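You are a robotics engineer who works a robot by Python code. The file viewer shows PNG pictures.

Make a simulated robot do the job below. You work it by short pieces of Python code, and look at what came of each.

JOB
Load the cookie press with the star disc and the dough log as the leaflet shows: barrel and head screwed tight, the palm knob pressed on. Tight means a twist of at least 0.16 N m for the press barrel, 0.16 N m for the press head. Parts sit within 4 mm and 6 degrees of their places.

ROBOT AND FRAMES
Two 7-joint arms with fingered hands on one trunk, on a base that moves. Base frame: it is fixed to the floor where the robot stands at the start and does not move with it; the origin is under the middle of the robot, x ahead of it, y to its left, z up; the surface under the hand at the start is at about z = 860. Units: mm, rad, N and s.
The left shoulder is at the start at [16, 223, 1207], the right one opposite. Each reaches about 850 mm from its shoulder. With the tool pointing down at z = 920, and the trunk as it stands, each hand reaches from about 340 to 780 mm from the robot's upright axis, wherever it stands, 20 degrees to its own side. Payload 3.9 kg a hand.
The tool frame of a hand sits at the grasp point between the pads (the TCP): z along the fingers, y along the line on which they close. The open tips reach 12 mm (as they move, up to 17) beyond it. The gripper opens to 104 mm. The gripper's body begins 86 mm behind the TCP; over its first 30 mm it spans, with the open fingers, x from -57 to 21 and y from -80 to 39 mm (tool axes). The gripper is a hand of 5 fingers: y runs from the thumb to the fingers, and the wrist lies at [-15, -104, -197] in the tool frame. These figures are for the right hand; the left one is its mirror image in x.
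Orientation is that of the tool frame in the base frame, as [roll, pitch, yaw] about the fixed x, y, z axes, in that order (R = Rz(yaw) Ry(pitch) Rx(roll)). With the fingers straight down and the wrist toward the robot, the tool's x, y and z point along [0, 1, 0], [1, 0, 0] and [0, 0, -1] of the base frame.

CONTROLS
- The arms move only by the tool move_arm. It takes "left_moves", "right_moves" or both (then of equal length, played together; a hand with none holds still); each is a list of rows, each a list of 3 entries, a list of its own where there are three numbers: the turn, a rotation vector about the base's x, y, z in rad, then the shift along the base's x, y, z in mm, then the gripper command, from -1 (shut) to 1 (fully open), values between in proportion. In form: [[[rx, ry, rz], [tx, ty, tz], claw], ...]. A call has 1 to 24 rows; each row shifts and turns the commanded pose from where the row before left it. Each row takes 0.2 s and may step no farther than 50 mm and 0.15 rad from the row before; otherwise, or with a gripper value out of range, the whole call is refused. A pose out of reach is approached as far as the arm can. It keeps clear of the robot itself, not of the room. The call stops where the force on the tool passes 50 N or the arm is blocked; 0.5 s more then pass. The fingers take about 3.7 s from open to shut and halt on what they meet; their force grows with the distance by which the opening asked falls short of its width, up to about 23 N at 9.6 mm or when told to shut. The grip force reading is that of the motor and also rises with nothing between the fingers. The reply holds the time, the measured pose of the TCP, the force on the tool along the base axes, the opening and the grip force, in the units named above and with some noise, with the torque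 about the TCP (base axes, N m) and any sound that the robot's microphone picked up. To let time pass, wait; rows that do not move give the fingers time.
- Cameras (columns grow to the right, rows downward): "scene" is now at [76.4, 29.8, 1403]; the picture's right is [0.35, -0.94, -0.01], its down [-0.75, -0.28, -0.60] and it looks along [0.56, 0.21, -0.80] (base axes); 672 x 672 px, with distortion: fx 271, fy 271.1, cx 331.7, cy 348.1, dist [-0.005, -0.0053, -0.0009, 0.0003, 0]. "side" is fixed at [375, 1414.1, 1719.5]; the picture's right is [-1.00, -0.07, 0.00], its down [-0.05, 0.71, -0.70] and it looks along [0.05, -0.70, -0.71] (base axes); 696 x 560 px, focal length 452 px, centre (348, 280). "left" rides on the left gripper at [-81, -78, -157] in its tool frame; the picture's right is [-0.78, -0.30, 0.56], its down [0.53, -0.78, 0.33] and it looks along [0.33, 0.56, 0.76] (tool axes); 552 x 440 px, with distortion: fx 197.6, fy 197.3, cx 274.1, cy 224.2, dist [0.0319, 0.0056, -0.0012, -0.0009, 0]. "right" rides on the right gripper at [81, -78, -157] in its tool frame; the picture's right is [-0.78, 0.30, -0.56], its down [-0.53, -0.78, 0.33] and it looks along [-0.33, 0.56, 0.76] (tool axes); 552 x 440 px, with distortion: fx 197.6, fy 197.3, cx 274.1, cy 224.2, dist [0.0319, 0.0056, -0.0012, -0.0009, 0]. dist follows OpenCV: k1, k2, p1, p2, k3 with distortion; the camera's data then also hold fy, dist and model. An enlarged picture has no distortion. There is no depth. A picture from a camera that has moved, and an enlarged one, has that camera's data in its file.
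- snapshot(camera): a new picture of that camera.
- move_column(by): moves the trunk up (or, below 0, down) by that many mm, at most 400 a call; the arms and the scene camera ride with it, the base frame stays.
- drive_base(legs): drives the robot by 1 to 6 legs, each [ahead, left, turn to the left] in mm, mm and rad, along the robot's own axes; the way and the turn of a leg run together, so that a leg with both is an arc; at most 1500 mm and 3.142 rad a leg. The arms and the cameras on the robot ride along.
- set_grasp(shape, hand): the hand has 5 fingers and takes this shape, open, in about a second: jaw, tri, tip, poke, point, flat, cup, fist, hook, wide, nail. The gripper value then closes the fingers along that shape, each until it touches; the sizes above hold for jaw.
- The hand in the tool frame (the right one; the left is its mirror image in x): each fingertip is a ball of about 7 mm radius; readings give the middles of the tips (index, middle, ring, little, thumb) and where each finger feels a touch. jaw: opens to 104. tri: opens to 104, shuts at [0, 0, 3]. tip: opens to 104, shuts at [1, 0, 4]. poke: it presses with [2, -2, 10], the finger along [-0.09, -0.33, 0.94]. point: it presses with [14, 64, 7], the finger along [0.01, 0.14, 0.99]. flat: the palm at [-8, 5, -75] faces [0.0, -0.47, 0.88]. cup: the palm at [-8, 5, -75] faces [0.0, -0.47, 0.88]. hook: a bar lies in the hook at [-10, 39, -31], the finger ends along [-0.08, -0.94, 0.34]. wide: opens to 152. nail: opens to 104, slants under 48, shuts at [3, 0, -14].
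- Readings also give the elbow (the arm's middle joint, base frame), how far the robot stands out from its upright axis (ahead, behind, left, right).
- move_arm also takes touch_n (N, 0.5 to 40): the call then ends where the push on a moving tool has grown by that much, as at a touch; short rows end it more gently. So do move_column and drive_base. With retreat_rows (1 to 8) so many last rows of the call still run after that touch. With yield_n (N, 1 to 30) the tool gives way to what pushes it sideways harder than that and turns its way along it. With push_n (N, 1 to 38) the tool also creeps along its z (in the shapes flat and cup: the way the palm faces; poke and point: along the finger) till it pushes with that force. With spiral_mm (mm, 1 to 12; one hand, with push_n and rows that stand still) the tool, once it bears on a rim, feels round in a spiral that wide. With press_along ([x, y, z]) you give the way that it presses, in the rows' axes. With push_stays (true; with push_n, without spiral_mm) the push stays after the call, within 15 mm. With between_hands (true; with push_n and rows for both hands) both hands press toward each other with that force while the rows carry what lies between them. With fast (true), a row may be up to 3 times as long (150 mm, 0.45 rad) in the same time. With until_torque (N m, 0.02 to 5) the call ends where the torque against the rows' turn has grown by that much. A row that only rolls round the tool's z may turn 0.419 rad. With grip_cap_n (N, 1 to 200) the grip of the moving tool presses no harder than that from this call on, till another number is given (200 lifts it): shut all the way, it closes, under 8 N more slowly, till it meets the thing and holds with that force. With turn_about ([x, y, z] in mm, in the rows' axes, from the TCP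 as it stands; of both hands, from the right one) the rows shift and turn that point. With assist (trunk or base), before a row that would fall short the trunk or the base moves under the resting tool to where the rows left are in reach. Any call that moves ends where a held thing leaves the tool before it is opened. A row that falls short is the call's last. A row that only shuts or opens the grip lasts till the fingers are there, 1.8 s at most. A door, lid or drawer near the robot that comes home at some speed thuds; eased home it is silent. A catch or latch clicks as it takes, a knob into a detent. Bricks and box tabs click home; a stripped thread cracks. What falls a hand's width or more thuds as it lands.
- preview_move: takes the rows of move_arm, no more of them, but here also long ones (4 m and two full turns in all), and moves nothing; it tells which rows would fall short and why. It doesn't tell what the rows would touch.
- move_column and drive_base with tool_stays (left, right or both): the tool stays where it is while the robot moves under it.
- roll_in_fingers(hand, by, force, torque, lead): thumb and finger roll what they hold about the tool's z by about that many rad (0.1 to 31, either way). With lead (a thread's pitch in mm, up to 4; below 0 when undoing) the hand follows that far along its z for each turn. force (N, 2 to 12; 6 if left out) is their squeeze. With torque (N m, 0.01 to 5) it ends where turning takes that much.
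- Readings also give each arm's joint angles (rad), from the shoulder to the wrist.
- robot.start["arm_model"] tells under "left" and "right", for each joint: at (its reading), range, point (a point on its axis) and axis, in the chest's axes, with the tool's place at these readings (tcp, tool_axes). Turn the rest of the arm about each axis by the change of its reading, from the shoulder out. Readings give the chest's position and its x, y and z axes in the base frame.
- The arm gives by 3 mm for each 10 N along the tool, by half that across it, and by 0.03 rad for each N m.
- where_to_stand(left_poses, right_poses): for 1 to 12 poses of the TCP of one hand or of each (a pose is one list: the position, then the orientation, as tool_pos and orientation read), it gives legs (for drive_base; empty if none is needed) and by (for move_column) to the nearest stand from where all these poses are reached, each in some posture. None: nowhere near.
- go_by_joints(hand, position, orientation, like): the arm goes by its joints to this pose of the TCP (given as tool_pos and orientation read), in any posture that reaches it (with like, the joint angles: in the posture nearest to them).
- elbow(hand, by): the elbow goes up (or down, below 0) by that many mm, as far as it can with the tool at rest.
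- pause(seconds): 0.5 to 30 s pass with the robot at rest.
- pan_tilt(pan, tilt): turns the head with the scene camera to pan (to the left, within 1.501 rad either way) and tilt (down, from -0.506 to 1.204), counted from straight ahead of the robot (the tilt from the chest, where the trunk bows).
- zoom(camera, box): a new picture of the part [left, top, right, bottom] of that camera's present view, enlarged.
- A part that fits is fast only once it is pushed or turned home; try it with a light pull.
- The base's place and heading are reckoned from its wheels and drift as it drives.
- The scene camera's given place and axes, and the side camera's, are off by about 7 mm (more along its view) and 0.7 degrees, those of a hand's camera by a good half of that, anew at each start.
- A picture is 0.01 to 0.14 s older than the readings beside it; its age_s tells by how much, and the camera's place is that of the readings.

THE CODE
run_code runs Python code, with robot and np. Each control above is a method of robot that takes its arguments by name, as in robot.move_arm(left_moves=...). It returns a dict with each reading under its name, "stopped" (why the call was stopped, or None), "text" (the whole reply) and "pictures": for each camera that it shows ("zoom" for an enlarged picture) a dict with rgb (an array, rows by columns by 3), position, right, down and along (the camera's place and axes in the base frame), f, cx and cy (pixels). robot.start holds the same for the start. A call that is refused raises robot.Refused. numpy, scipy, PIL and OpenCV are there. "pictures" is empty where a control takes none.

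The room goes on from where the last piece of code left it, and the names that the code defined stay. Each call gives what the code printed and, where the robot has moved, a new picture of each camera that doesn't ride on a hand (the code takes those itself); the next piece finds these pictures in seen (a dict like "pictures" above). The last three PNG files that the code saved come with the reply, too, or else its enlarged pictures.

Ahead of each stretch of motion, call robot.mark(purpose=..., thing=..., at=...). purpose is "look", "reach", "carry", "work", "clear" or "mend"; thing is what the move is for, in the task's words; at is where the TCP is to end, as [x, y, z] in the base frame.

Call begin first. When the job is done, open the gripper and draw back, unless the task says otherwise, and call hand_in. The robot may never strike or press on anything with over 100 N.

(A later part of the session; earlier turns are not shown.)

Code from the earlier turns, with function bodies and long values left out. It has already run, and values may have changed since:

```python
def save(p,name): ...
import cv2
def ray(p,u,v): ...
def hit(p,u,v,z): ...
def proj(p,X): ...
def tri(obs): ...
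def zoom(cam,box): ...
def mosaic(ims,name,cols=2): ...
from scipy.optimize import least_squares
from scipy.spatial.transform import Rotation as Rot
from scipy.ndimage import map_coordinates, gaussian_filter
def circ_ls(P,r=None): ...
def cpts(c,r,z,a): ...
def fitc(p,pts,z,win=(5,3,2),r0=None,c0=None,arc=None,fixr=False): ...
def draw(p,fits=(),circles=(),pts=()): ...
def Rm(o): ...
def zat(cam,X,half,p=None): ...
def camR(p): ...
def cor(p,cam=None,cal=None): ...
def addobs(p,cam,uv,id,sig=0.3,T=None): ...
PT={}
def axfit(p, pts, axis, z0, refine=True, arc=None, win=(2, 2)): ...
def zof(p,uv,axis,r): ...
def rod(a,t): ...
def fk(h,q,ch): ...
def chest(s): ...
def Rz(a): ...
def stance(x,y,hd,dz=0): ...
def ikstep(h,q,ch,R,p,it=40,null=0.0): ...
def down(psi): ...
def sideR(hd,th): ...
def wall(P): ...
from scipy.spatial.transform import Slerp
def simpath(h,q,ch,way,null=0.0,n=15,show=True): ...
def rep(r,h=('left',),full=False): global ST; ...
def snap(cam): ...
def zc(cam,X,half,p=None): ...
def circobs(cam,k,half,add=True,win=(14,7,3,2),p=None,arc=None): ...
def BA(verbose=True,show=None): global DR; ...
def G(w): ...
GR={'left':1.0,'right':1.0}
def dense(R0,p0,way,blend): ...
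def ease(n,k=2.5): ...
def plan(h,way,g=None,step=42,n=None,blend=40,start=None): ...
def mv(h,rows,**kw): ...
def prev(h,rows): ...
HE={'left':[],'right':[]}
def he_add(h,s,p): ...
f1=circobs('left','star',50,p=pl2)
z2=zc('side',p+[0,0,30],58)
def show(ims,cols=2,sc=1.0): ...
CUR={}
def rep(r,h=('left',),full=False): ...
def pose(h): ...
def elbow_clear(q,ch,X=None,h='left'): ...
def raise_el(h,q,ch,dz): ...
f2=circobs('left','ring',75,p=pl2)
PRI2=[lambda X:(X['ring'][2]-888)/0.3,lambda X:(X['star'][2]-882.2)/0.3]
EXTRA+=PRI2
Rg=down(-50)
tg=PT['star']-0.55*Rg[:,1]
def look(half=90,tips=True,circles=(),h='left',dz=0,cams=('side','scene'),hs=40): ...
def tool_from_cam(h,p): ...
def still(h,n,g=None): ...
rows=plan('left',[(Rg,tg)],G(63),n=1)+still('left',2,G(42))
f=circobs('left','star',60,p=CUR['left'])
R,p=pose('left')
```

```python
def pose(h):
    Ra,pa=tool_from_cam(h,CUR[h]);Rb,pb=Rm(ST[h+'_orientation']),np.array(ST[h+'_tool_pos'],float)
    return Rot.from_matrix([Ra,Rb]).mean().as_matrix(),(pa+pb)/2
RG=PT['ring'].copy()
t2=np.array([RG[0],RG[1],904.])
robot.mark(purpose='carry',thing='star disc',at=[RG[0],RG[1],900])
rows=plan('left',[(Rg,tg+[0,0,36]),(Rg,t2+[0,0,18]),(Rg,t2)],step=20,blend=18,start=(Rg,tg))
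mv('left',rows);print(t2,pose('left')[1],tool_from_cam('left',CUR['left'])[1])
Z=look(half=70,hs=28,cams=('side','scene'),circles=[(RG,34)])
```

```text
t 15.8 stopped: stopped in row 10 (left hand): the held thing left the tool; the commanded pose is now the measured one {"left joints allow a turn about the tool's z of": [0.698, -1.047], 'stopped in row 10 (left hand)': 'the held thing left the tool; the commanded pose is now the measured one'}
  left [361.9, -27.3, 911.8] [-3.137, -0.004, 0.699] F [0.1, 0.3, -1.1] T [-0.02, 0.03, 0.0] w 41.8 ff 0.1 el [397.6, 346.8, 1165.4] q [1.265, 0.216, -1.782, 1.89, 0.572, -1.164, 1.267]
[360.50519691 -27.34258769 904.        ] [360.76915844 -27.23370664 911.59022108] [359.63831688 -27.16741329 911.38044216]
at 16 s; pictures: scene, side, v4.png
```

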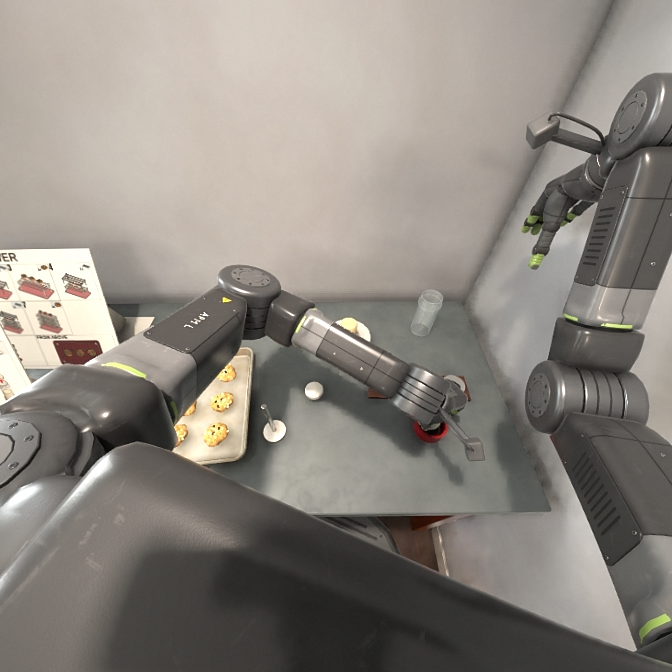

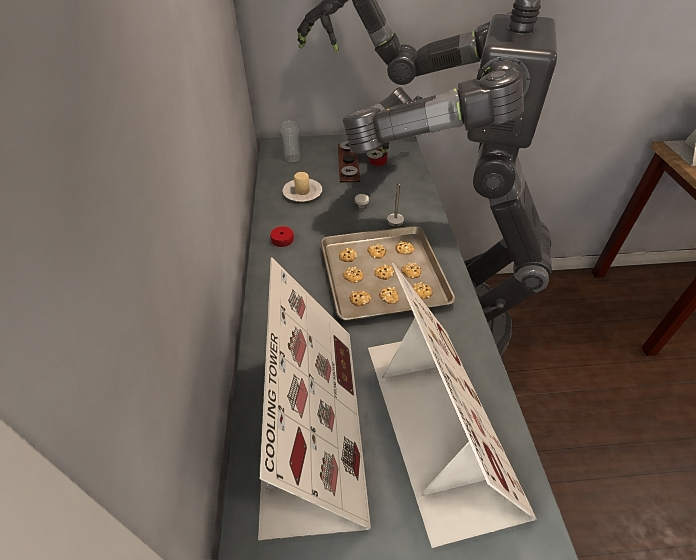

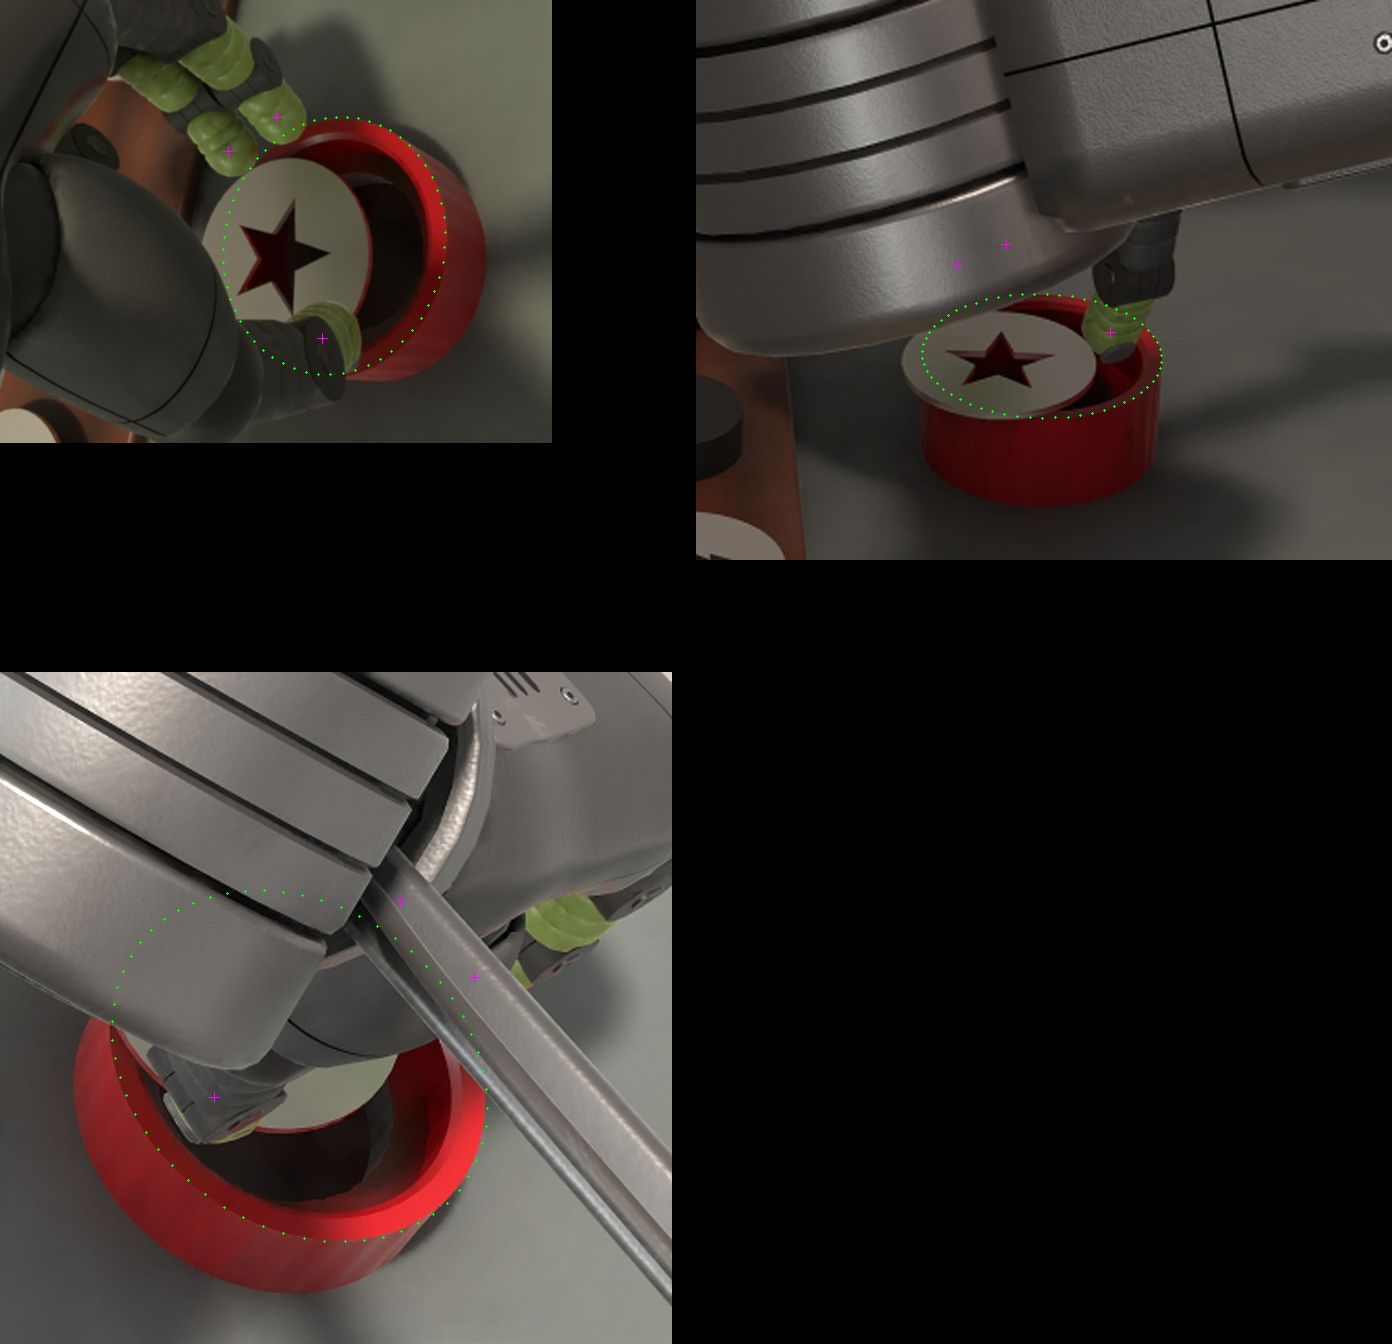

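```python
def fit3(p,E,r,c0):
    rays=np.array([ray(p,u,v)[1] for u,v in E]);o=np.array(p['position'])
    def f(c):
        P=o+rays*((c[2]-o[2])/rays[:,2])[:,None];return np.linalg.norm(P[:,:2]-c[:2],axis=1)-r
    s=least_squares(f,np.array(c0,float),loss='cauchy',f_scale=.12);return s.x
fa=fitc(Z['side'],[(206,362),(300,311),(400,365),(310,414)],890,win=(4,3,2))
fb=fitc(Z['left'],[(205,228),(295,158),(367,245),(352,298),(240,180)],890,win=(4,3,2))
fr=fitc(Z['left'],None,888.1,r0=34,c0=RG,win=(6,3,2));fr2=fitc(Z['scene'],None,888.1,r0=34,c0=RG,win=(6,3,2),fixr=True);fr3=fitc(Z['side'],None,888.1,r0=34,c0=RG,win=(3,2),fixr=True)
for f in(fa,fb,fr,fr2,fr3): print(f['c'].round(1),round(f['r'],2),f['n'],round(f['rms'],2))
d3=fit3(Z['left'],fb['E'],27.5,fb['c']);r3=fit3(Z['left'],fr['E'],34,fr['c']);print(d3,r3,d3-r3)
print(tri([(Z['side'],*fa['uv']),(Z['left'],*fb['uv'])]))
print(ST['left_fingertips'])
show([draw(Z['side'],[fa,fr3]),draw(Z['left'],[fb,fr])])
```

```text
[372.6 -19.8 890. ] 27.57 104 0.12
[372.3 -19.7 890. ] 27.25 84 0.21
[360.  -26.8 888.1] 34.06 88 0.19
[360.8 -26.9 888.1] 34 98 0.14
[360.3 -27.2 888.1] 34 73 0.2
[373.12838968 -19.6269449  888.72210669] [359.73740393 -26.81961454 888.49203041] [13.39098575  7.19266964  0.23007629]
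(array([372.51583287, -19.77801356, 889.92243675]), [np.float64(0.15149702479099075), np.float64(0.1514970247910361)])
[[-8.7, 28.0, 3.9], [9.2, 27.9, 4.4], [25.3, -7.1, -55.6], [37.2, -7.4, -62.9], [-0.3, -29.1, 2.9]]
at 16 s; pictures: v5.png
```

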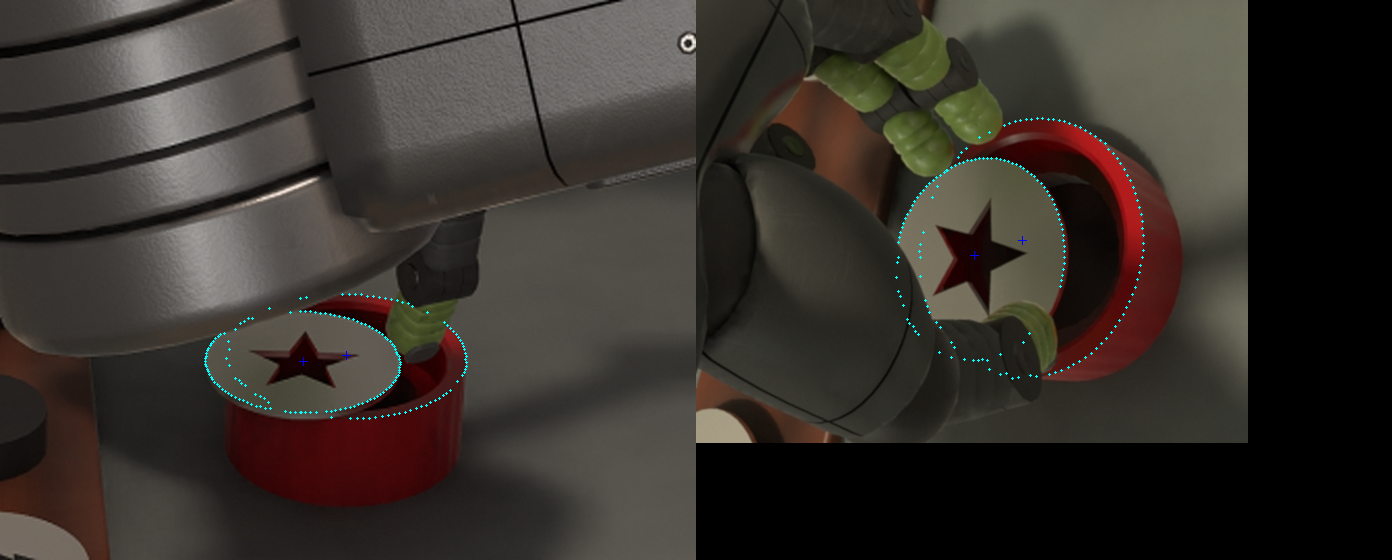

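```python
RG=np.array([360.4,-27.1,888.1]);DC=np.array([372.6,-19.8,890]);u=(DC-RG);u[2]=0;u/=np.linalg.norm(u)
idx=np.array([-8.7,28,4.0])
a0=DC+37*u;a0[2]=895.2;t3=a0-Rg@idx
robot.mark(purpose='mend',thing='star disc',at=t3.round(1).tolist())
mv('left',plan('left',[(Rg,t3+[0,0,12]),(Rg,t3)],step=16,blend=8));print(t3,pose('left')[1],tool_from_cam('left',CUR['left'])[1])
R,p=pose('left');W=p+np.array(ST['left_fingertips'])[[0,1,4]]@R.T
Z={'left':zc('left',DC,70,CUR['left']),'side':zc('side',DC+10*u,24),'scene':zc('scene',DC,28)}
show([draw(z,pts=W,circles=[(RG,34)]) for z in Z.values()])
```

```text
t 17.9 stopped: None {"left joints allow a turn about the tool's z of": [0.698, -1.745]}
  left [394.2, 26.5, 899.4] [3.14, 0.0, 0.7] F [0.2, 1.0, 0.5] T [-0.02, 0.01, -0.02] w 41.8 ff 0.0 el [397.2, 400.8, 1170.2] q [1.269, 0.403, -1.808, 1.946, 0.555, -1.045, 1.206]
[393.01671175  26.23955404 899.2       ] [393.50943474  26.7036452  898.75319416] [392.81886948  26.90729041 898.10638833]
at 18 s; pictures: scene, side, v6.png
```

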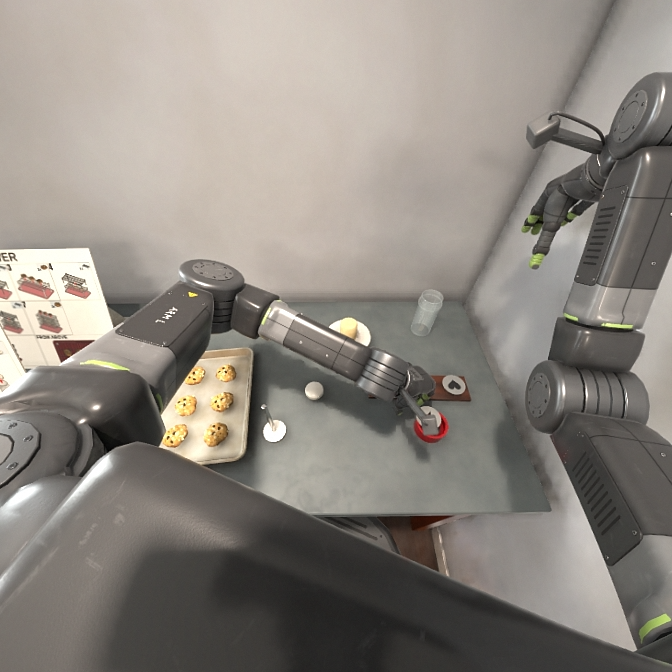

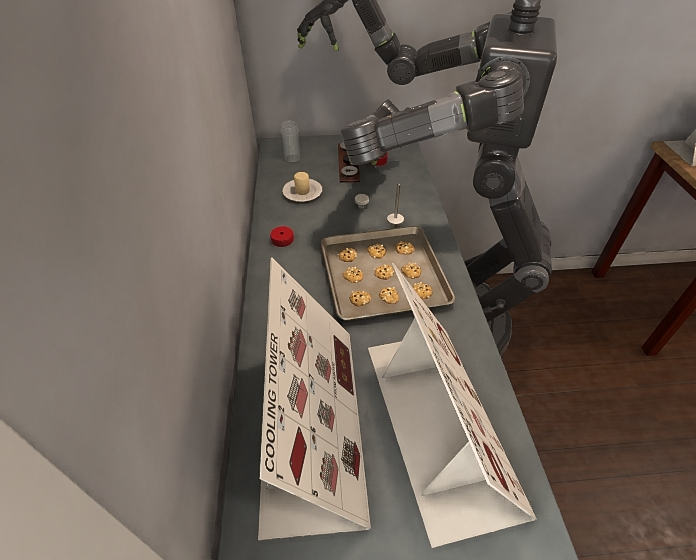

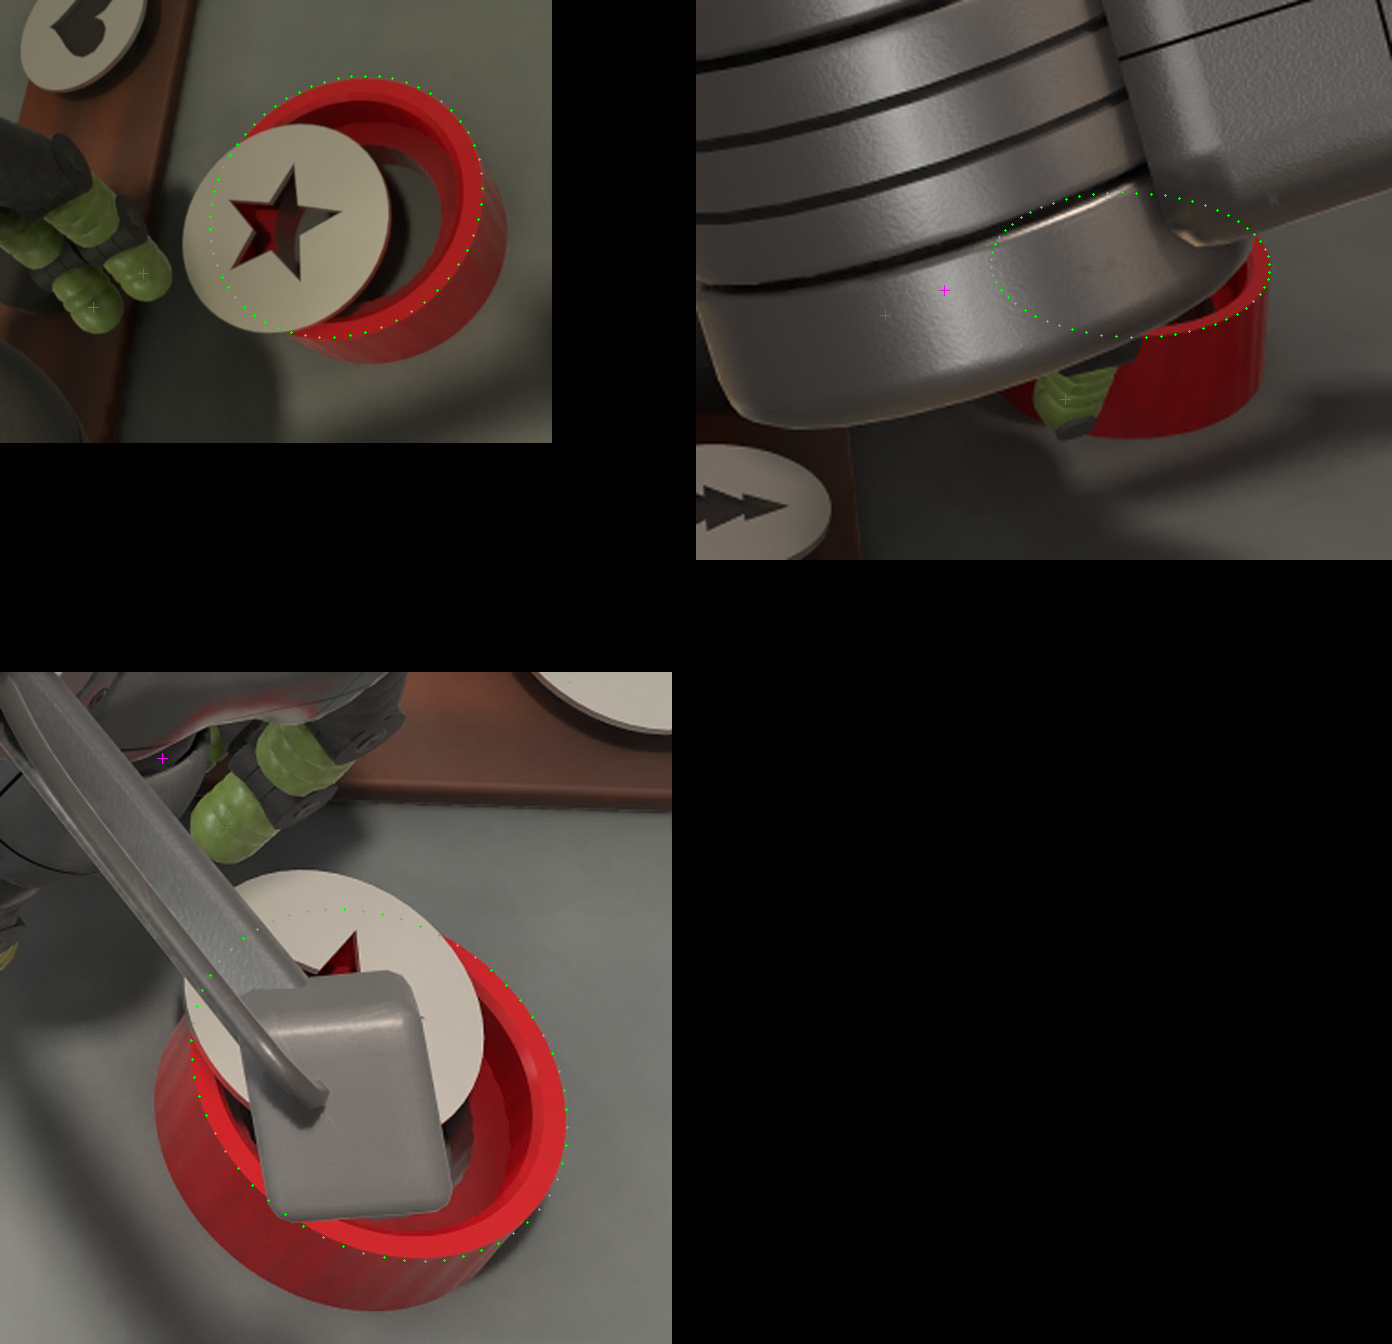

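```python
robot.mark(purpose='mend',thing='star disc',at=(t3-18*u).round(1).tolist())
mv('left',[[[0,0,0],(-6*u).tolist(),GR['left']]]*3)
Z={'left':zc('left',RG,70,CUR['left']),'scene':zc('scene',RG,28),'right':zc('right',RG,70,CUR['right'])}
show([z for z in Z.values()])
```

```text
t 18.8 stopped: None {"left joints allow a turn about the tool's z of": [0.698, -1.571]}
  left [378.4, 17.3, 898.8] [3.14, 0.002, 0.7] F [-0.1, 0.4, 0.3] T [-0.02, -0.03, -0.03] w 41.5 ff 0.1 el [395.3, 393.9, 1164.2] q [1.25, 0.367, -1.803, 1.96, 0.531, -1.091, 1.237]
at 19 s; pictures: scene, side, v7.png
```

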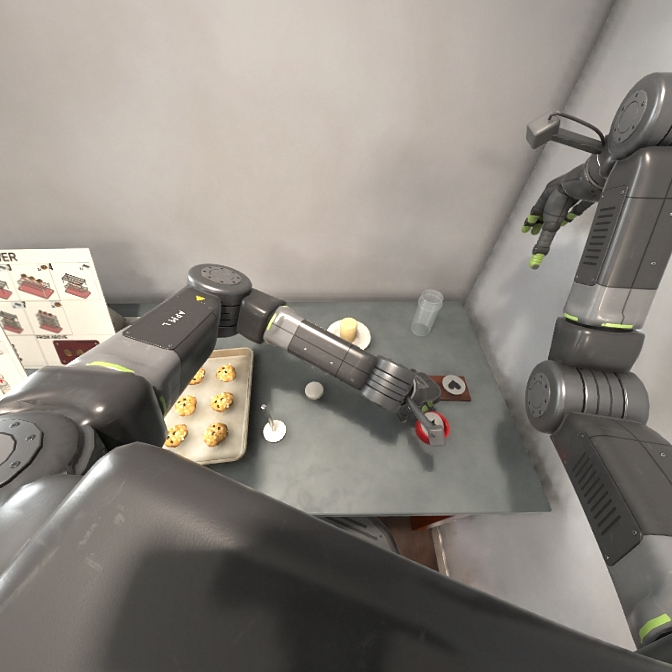

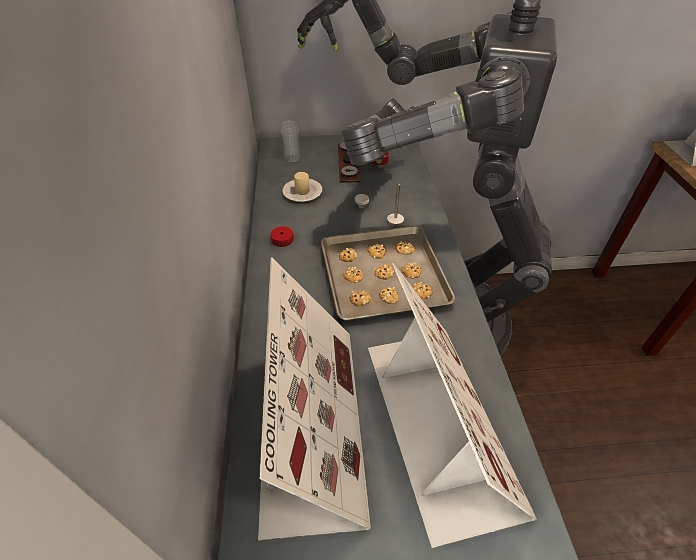

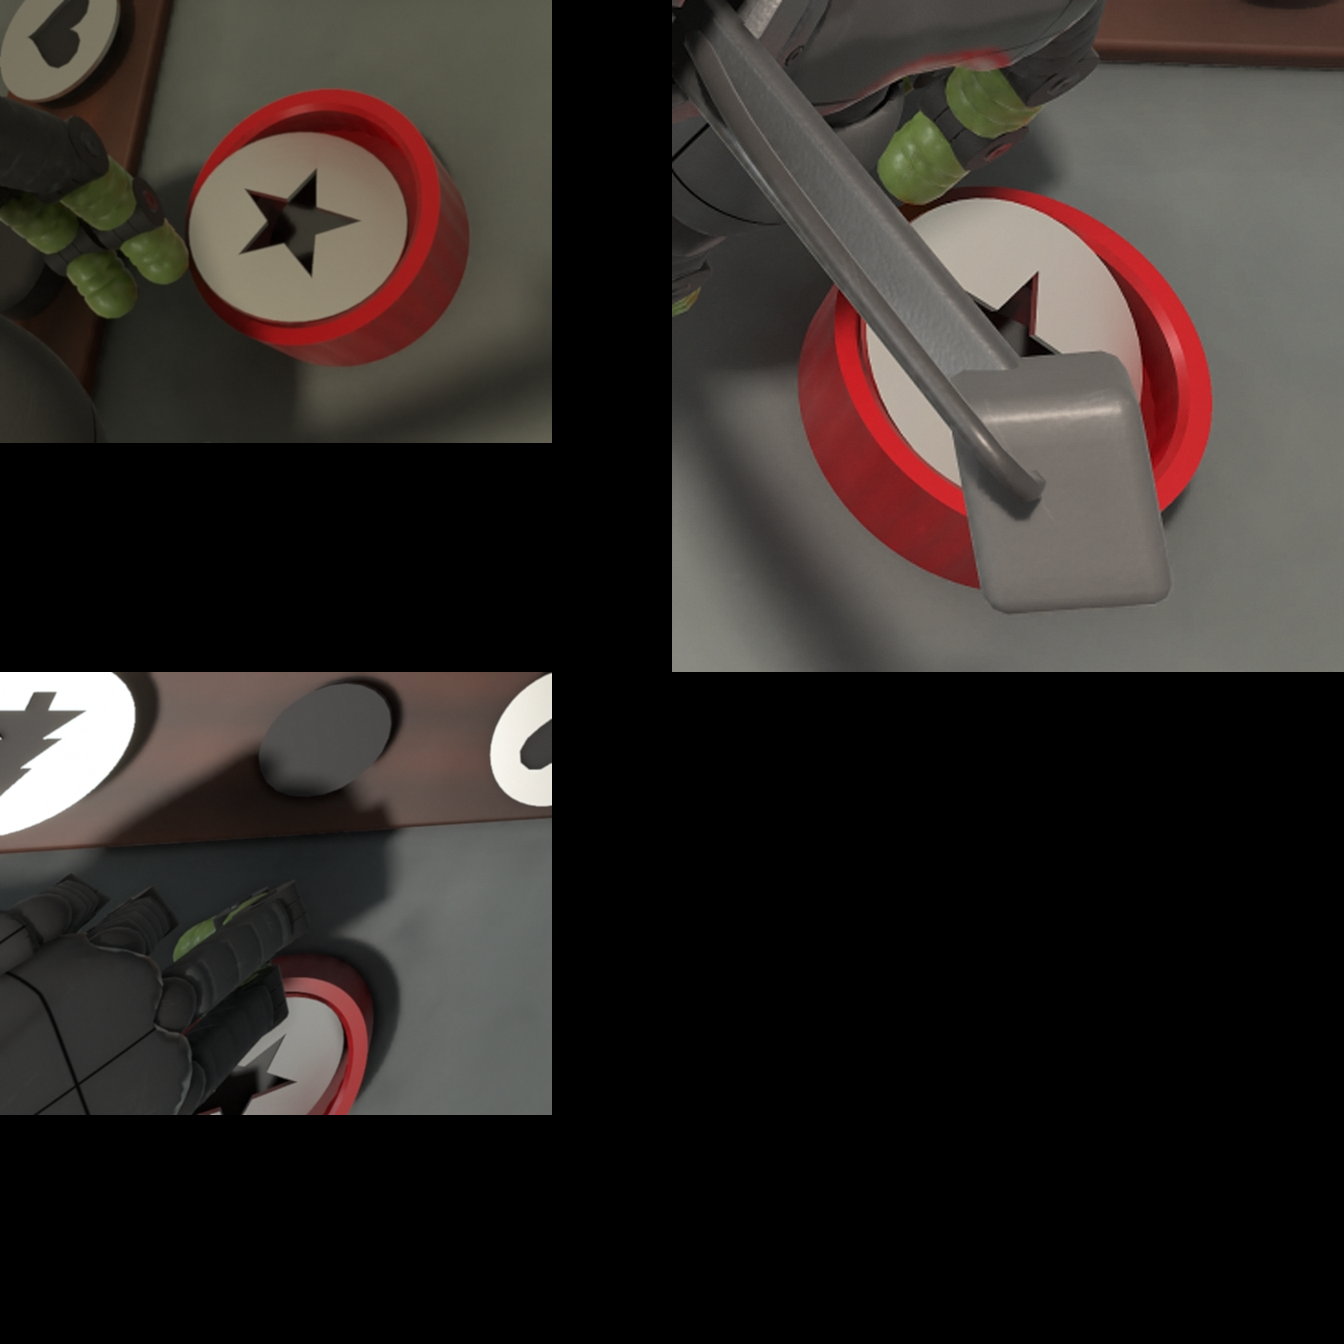

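```python
def circ3(x,r,a):
    R=Rot.from_rotvec([x[3],x[4],0]).as_matrix();return x[:3]+np.stack([r*np.cos(a),r*np.sin(a),0*a],1)@R.T
def edges(p,P,P2,w,minG=0):
    im=gaussian_filter(p['rgb'].astype(float),(0.8,0.8,0))
    uv=proj(p,P);t=proj(p,P2)-uv;t/=np.linalg.norm(t,axis=1)[:,None];nn=np.stack([t[:,1],-t[:,0]],1)
    s=np.arange(-w-0.5,w+0.51,0.25);Q=uv[:,None,:]+s[None,:,None]*nn[:,None,:]
    V=np.stack([map_coordinates(im[...,ch],[Q[...,1],Q[...,0]],order=3,mode='nearest') for ch in range(3)],-1)
    G_=np.linalg.norm(V[:,4:]-V[:,:-4],axis=-1);j=G_.argmax(1);E=uv+s[2:-2][j][:,None]*nn
    ok=(j>0)&(j<G_.shape[1]-1)&(E[:,0]>1)&(E[:,1]>1)&(E[:,0]<im.shape[1]-2)&(E[:,1]<im.shape[0]-2)&(G_.max(1)>minG)
    return E[ok]
def rays(p,E):
    E=np.array(E,float);d=np.outer((E[:,0]-p['cx'])/p['f'],p['right'])+np.outer((E[:,1]-p['cy'])/p['f'],p['down'])+p['along'];return d/np.linalg.norm(d,axis=1)[:,None]
def fit5(views,r,x0,wins=(4,2),minG=4):
    def f(x,Es):
        n=Rot.from_rotvec([x[3],x[4],0]).as_matrix()[:,2];out=[]
        for (p,_),E in zip(views,Es):
            d=rays(p,E);o=np.array(p['position']);P=o+d*(((x[:3]-o)@n)/(d@n))[:,None];out.append(np.linalg.norm(P-x[:3],axis=1)-r)
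        return np.concatenate(out)
    x=np.array(x0,float)
    if views[0][1] is not None: x=least_squares(lambda y:np.r_[f(y,[v[1] for v in views]),(y-x0)*[.03,.03,.03,1,1]],x).x
    a=np.linspace(0,2*np.pi,120,endpoint=False)
    for w in wins:
        Es=[edges(p,circ3(x,r,a),circ3(x,r,a+1e-3),w,minG) for p,_ in views]
        o=least_squares(f,x,args=(Es,),loss='cauchy',f_scale=.15);x=o.x
    return x,Es
def drawP(p,P,im=None,col=(0,255,0)):
    im=np.ascontiguousarray(p['rgb']).copy() if im is None else im
    for a,b in proj(p,P):
        if abs(a)<5000 and abs(b)<5000: cv2.circle(im,(int(round(a)),int(round(b))),1,col,-1)
    return im
AA=np.linspace(0,2*np.pi,72,endpoint=False)
x,Es=fit5([(Z['left'],[(189,228),(230,153),(305,132),(385,160),(408,215),(370,298),(290,322),(215,290)])],27.5,[362,-26,882,0.1,-0.2])
xr,_=fit5([(Z['left'],None)],34,[*RG,0,0],wins=(5,3,2))
print(x,xr);P=circ3(x,27.5,AA);rel=P-xr[:3]
for i in (P[:,2].argmax(),P[:,2].argmin(),np.linalg.norm(rel[:,:2],axis=1).argmax()): print(rel[i].round(1),np.linalg.norm(rel[i,:2]).round(1),np.degrees(np.arctan2(rel[i,1],rel[i,0])).round())
R,p=pose('left');print('index',p+R@idx-xr[:3])
show([drawP(Z['left'],np.r_[P,circ3(xr,34,AA)]),drawP(Z['scene'],np.r_[P,circ3(xr,34,AA)])])
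```

```text
[ 3.58057465e+02 -2.88803294e+01  8.84407028e+02  2.10227680e-01
 -2.58374559e-01] [ 3.59485634e+02 -2.70241363e+01  8.89112516e+02  9.57282408e-02
 -4.39002090e-02]
[18.5 14.9  4.3] 23.7 39.0
[-21.3 -18.6 -13.7] 28.3 -139.0
[ -0.7 -28.8 -10.4] 28.8 -91.0
index [29.60615621 16.49363236  5.14364403]
at 19 s; pictures: v8.png
```

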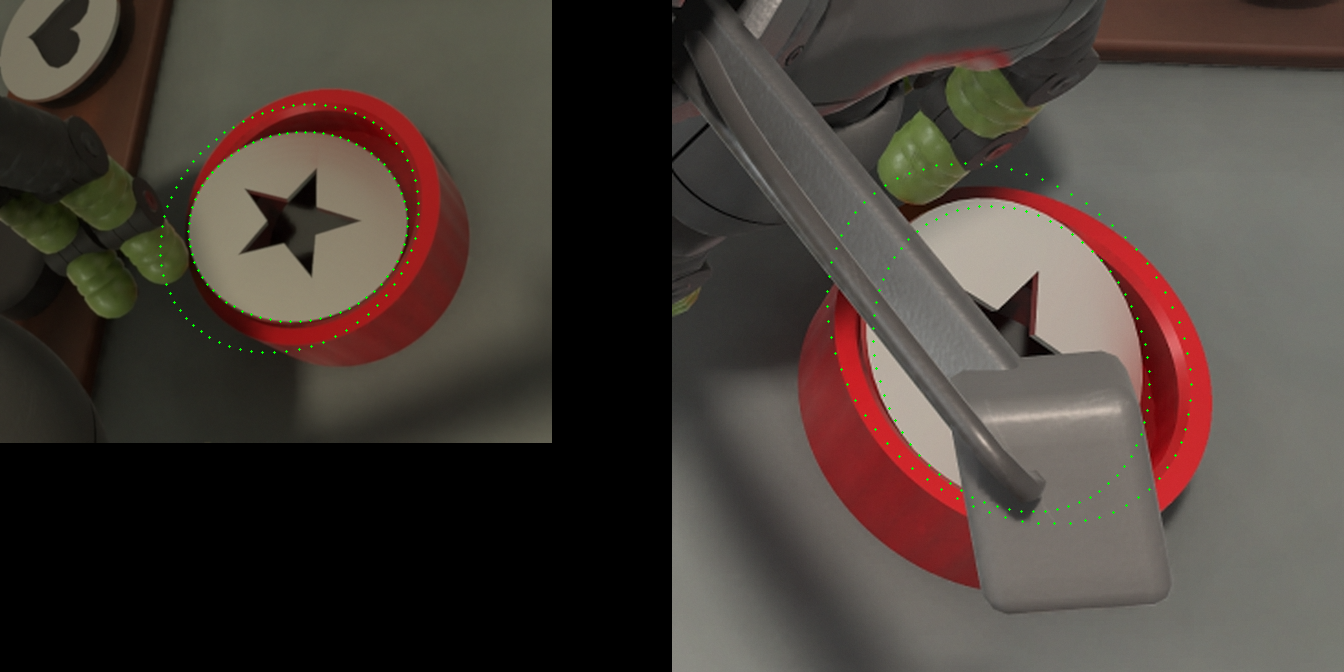

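```python
fr=fitc(Z['left'],[(189,215),(240,122),(330,89),(410,125),(440,205),(400,300),(310,343)],888.1,win=(4,3,2))
fr2=fitc(Z['scene'],[(163,310),(310,187),(450,243),(540,400),(505,500),(220,455)],888.1,win=(4,3,2))
print(fr['c'],fr['r'],fr2['c'],fr2['r'],fit3(Z['left'],fr['E'],34,fr['c']))
r3=fit3(Z['left'],fr['E'],34,fr['c'])
Zl=dict(Z['left']);Zl['position']=Z['left']['position']+(fr2['c']-r3)
x,Es=fit5([(Zl,[(189,228),(230,153),(305,132),(385,160),(408,215),(370,298),(290,322),(215,290)]),(Z['scene'],[(232,230),(310,198),(410,243),(468,350),(197,355),(240,448),(288,488)])],27.5,x)
RG=fr2['c'].copy()
print(x,np.degrees(np.hypot(x[3],x[4])));P=circ3(x,27.5,AA);rel=P-RG
for i in (P[:,2].argmax(),P[:,2].argmin(),np.linalg.norm(rel[:,:2],axis=1).argmax()): print(rel[i].round(1),np.linalg.norm(rel[i,:2]).round(1),np.degrees(np.arctan2(rel[i,1],rel[i,0])).round())
Rc_,pc_=tool_from_cam('left',CUR['left']);print('index',pc_+(fr2['c']-r3)+Rc_@idx-RG)
show([drawP(Zl,np.r_[P,cpts(RG,34,888.1,AA)]),drawP(Z['scene'],np.r_[P,cpts(RG,34,888.1,AA)]),zc('left',RG+25*u,35,CUR['left']),zc('side',RG,24)])
```

```text
[354.94187683 -30.59073072 888.1       ] 33.7557960788222 [356.44616203 -29.41741571 888.1       ] 34.038962203699704 [355.59223829 -30.9731503  886.85679053]
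[ 3.58886952e+02 -2.72974995e+01  8.85686544e+02  2.10893315e-01
 -2.57746328e-01] 19.081228845772674
[22.3 18.8  6.6] 29.2 40.0
[-17.5 -14.6 -11.4] 22.8 -140.0
[15.1 25.   6. ] 29.2 59.0
index [32.80932979 19.64237708  6.79352486]
at 19 s; pictures: v9.png
```

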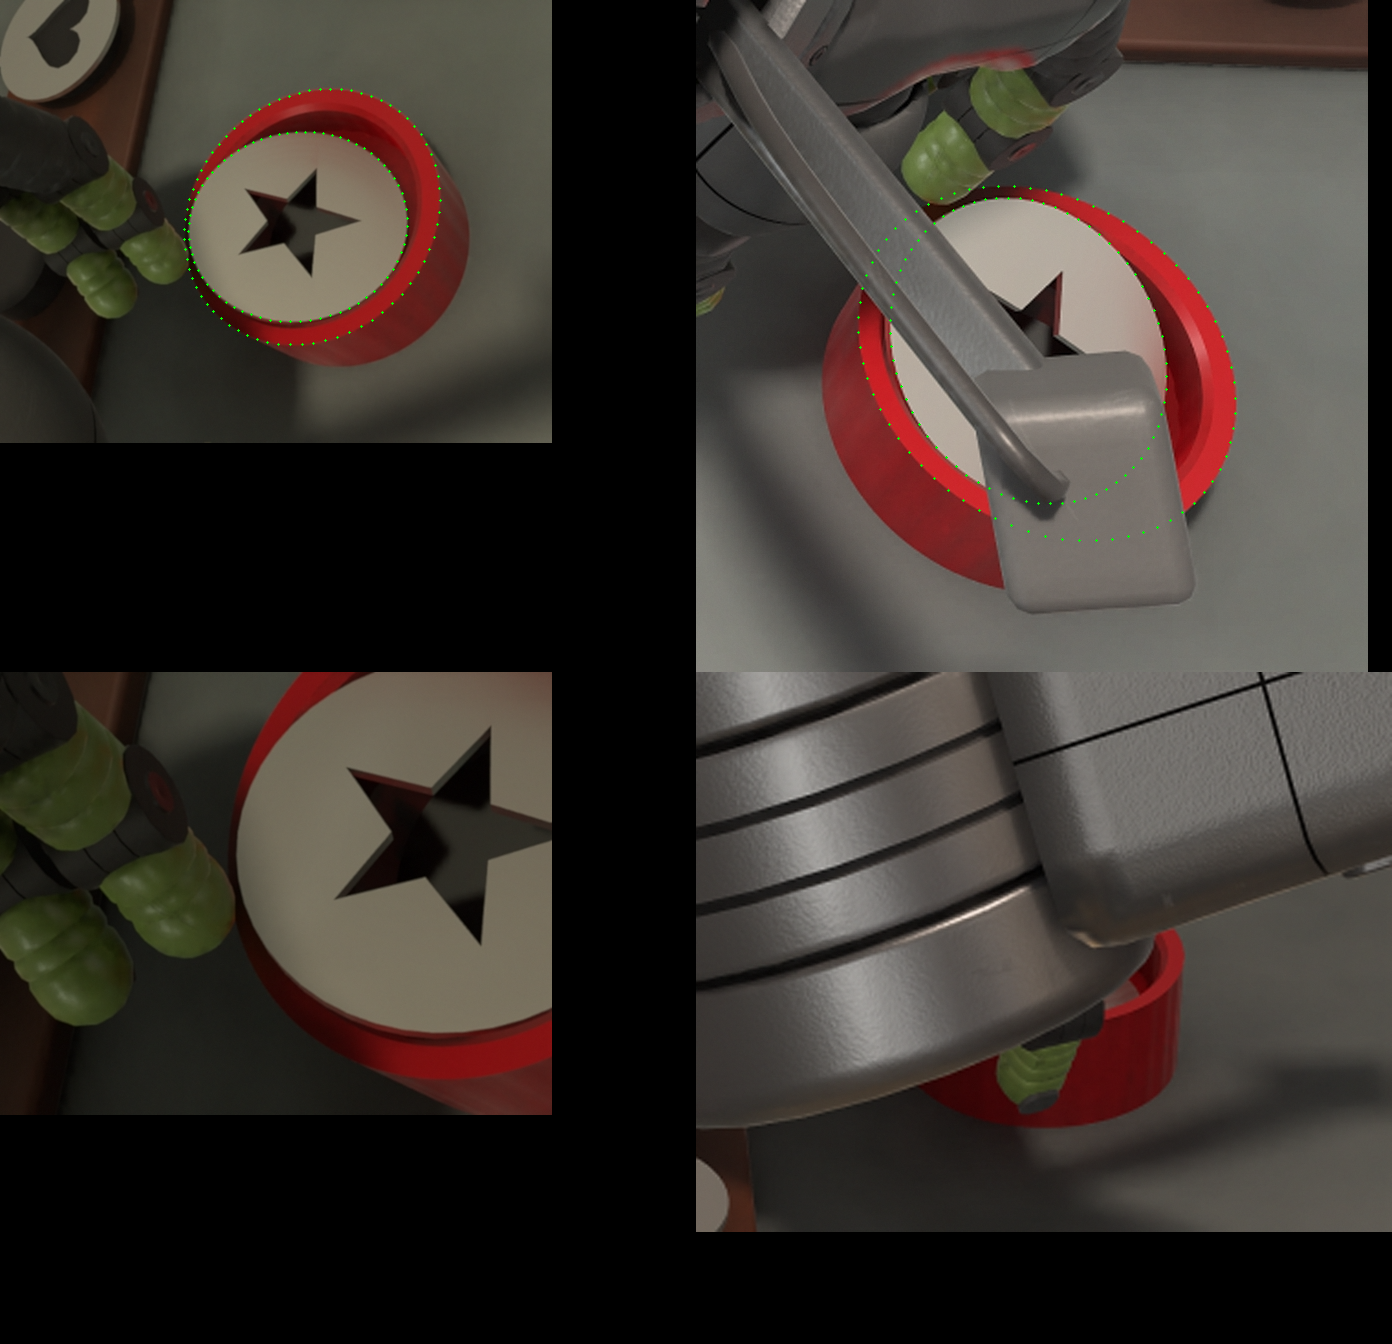

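```python
def pol(r,a,z): return np.array([r*np.cos(np.radians(a)),r*np.sin(np.radians(a)),z])
pts=[np.array([32.8,19.6,6.8]),pol(38,38,11.5),pol(34,40,11),pol(30,40,10),pol(26,40,8.5)]
robot.mark(purpose='mend',thing='star disc',at=(pose('left')[1]+pts[-1]-pts[0]).round(1).tolist())
mv('left',[[[0,0,0],(b-a).tolist(),GR['left']] for a,b in zip(pts,pts[1:])])
Z={'left':zc('left',RG,70,CUR['left']),'scene':zc('scene',RG,28)}
show([z for z in Z.values()])
```

```text
t 20.0 stopped: None {"left joints allow a turn about the tool's z of": [0.698, -1.571]}
  left [365.1, 13.7, 901.8] [3.138, 0.002, 0.7] F [-0.6, 0.8, 0.0] T [0.04, 0.02, 0.0] w 41.5 ff 0.0 el [397.0, 387.3, 1156.0] q [1.237, 0.349, -1.799, 1.984, 0.515, -1.131, 1.26]
at 20 s; pictures: scene, side, v10.png
```

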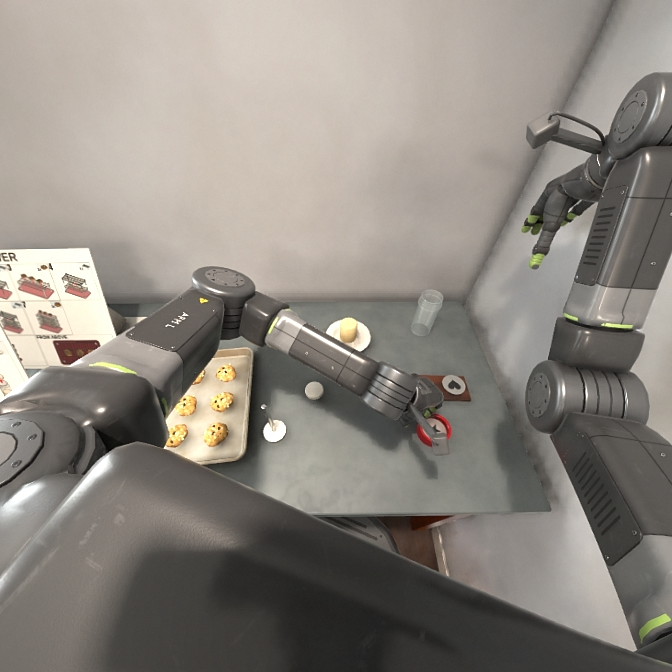

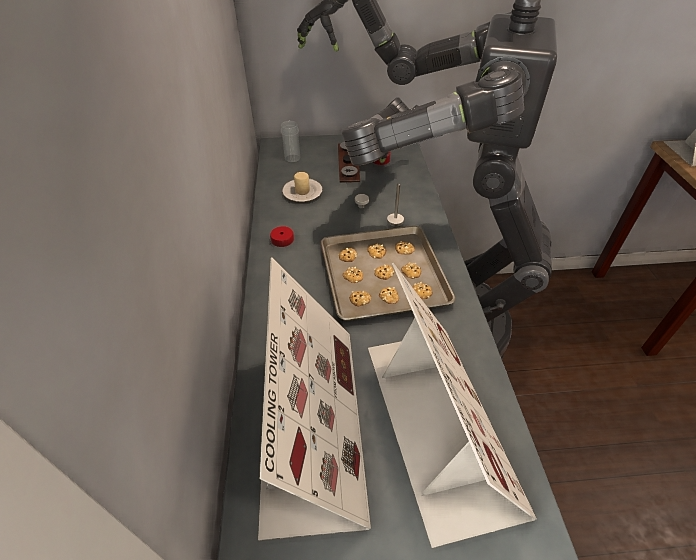

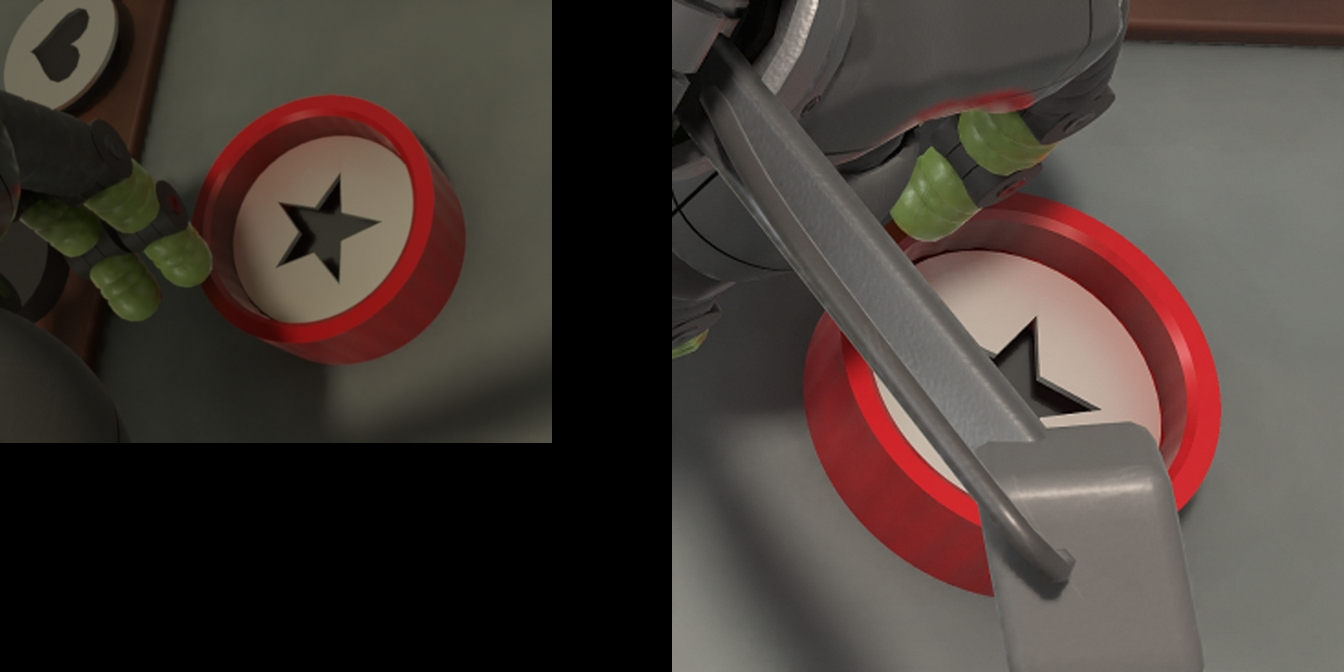

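```python
fr=fitc(Z['left'],[(195,215),(245,128),(332,95),(405,125),(435,205),(395,298),(310,341)],888.1,win=(4,3,2))
fr2=fitc(Z['scene'],[(174,350),(350,197),(460,253),(549,405),(515,505),(230,465)],888.1,win=(4,3,2))
r3=fit3(Z['left'],fr['E'],34,fr['c']);print(fr2['c'],fr2['r'],r3);RG=fr2['c'].copy()
Zl=dict(Z['left']);Zl['position']=Z['left']['position']+(RG-r3)
x,Es=fit5([(Zl,[(234,240),(265,170),(345,136),(400,158),(250,300)]),(Z['scene'],[(250,262),(305,250),(400,282),(470,365),(488,430)])],27.5,[*RG[:2],876,0,0])
print('disc rel',x[:3]-RG,np.degrees(x[3:]))
Rt=down(-50);pt_=np.array([463.9,-7.2,926.3])
for nm,uv in (('pip',(261,272)),('dip',(302,278))):
    o,d=ray(z2,*uv);o=Rt.T@(o-pt_);d=Rt.T@d;print(nm,[(o+d*(xx-o[0])/d[0]).round() for xx in(44,50)])
ch=chest(ST);qr=np.array(ST['right_joint angles']);ql=np.array(ST['left_joint angles'])
BT=PT['btop'].copy()
for hd in(60,70,80):
    Rh=sideR(hd,45);H0=np.array([RG[0],RG[1],880.])
    wayR=[(Slerp([0,1],Rot.from_matrix([pose('right')[0],Rh]))(0.7).as_matrix(),[440,-95,1000]),(Rh,H0+[0,0,45]),(Rh,H0)]
    for nl in(0,0.001): print(hd,nl);simpath('right',qr,ch,wayR,nl)
```

```text
[351.55880835 -32.8236453  888.1       ] 34.04166923338812 [350.59308087 -32.65373559 887.2550253 ]
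disc rel [ -0.97073537   0.48892697 -11.68900121] [-1.00031649 -1.10029091]
pip [array([ 44.,  24., -39.]), array([ 50.,  15., -45.])]
dip [array([ 44., -16., -52.]), array([ 50., -25., -58.])]
60 0
   [ 440  -95 1000] err 0.0 wall el/wr 156.0 128.0 mg 0.02 el [ 91. -52. 956.] q [ 0.24 -0.14  0.13  2.15  0.23 -1.63  0.34]
   [352. -33. 925.] err 0.0 wall el/wr 265.0 132.0 mg 0.1 el [-62.  36. 961.] q [-0.29 -0.3   0.14  2.3   0.4  -1.23  0.26]
   [352. -33. 880.] err 0.0 wall el/wr 365.0 186.0 mg 0.1 el [-77.  33. 962.] q [-0.34 -0.29  0.15  2.18  0.47 -1.08  0.18]
60 0.001
   [ 440  -95 1000] err 0.0 wall el/wr 108.0 128.0 mg 0.02 el [  62. -174.  963.] q [ 0.24  0.26 -0.13  2.15  0.42 -1.49  0.75]
   [352. -33. 925.] err 0.0 wall el/wr 145.0 132.0 mg 0.21 el [-100. -118.  953.] q [-0.29  0.2  -0.14  2.3   0.35 -1.02  0.82]
   [352. -33. 880.] err 0.0 wall el/wr 211.0 186.0 mg 0.22 el [-112. -128.  958.] q [-0.33  0.24 -0.18  2.18  0.35 -0.85  0.82]
70 0
   [ 440  -95 1000] err 0.0 wall el/wr 156.0 108.0 mg 0.02 el [105. -60. 960.] q [ 0.29 -0.13  0.18  2.1   0.33 -1.69  0.23]
   [352. -33. 925.] err 0.0 wall el/wr 255.0 111.0 mg 0.11 el [-33.  25. 954.] q [-0.19 -0.3   0.24  2.25  0.54 -1.4   0.1 ]
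   [352. -33. 880.] err 0.0 wall el/wr 352.0 157.0 mg 0.11 el [-47.  26. 955.] q [-0.23 -0.29  0.25  2.13  0.59 -1.27  0.  ]
70 0.001
   [ 440  -95 1000] err 0.0 wall el/wr 100.0 108.0 mg 0.02 el [  68. -187.  969.] q [ 0.28  0.29 -0.11  2.1   0.57 -1.49  0.64]
   [352. -33. 925.] err 0.0 wall el/wr 131.0 111.0 mg 0.27 el [ -84. -140.  953.] q [-0.23  0.26 -0.09  2.25  0.6  -1.07  0.63]
   [352. -33. 880.] err 0.0 wall el/wr 189.0 157.0 mg 0.27 el [ -97. -148.  958.] q [-0.27  0.29 -0.14  2.13  0.62 -0.9   0.58]
80 0
   [ 440  -95 1000] err 0.0 wall el/wr 156.0 90.0 mg 0.02 el [119. -68. 966.] q [ 0.34 -0.12  0.22  2.04  0.42 -1.76  0.14]
   [352. -33. 925.] err 0.0 wall el/wr 244.0 93.0 mg 0.13 el [ -4.   9. 949.] q [-0.09 -0.27  0.31  2.17  0.64 -1.56 -0.02]
   [352. -33. 880.] err 0.0 wall el/wr 332.0 130.0 mg 0.13 el [-18.  12. 949.] q [-0.13 -0.27  0.32  2.06  0.68 -1.45 -0.13]
80 0.001
   [ 440  -95 1000] err 0.0 wall el/wr 94.0 90.0 mg 0.02 el [  76. -198.  976.] q [ 0.32  0.32 -0.09  2.04  0.7  -1.5   0.54]
   [352. -33. 925.] err 0.0 wall el/wr 119.0 93.0 mg 0.34 el [ -63. -159.  953.] q [-0.16  0.3  -0.06  2.17  0.82 -1.14  0.45]
   [352. -33. 880.] err 0.0 wall el/wr 170.0 130.0 mg 0.35 el [ -76. -164.  957.] q [-0.19  0.32 -0.11  2.06  0.85 -0.99  0.37]
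at 20 s; pictures: none, as the robot has not moved
```

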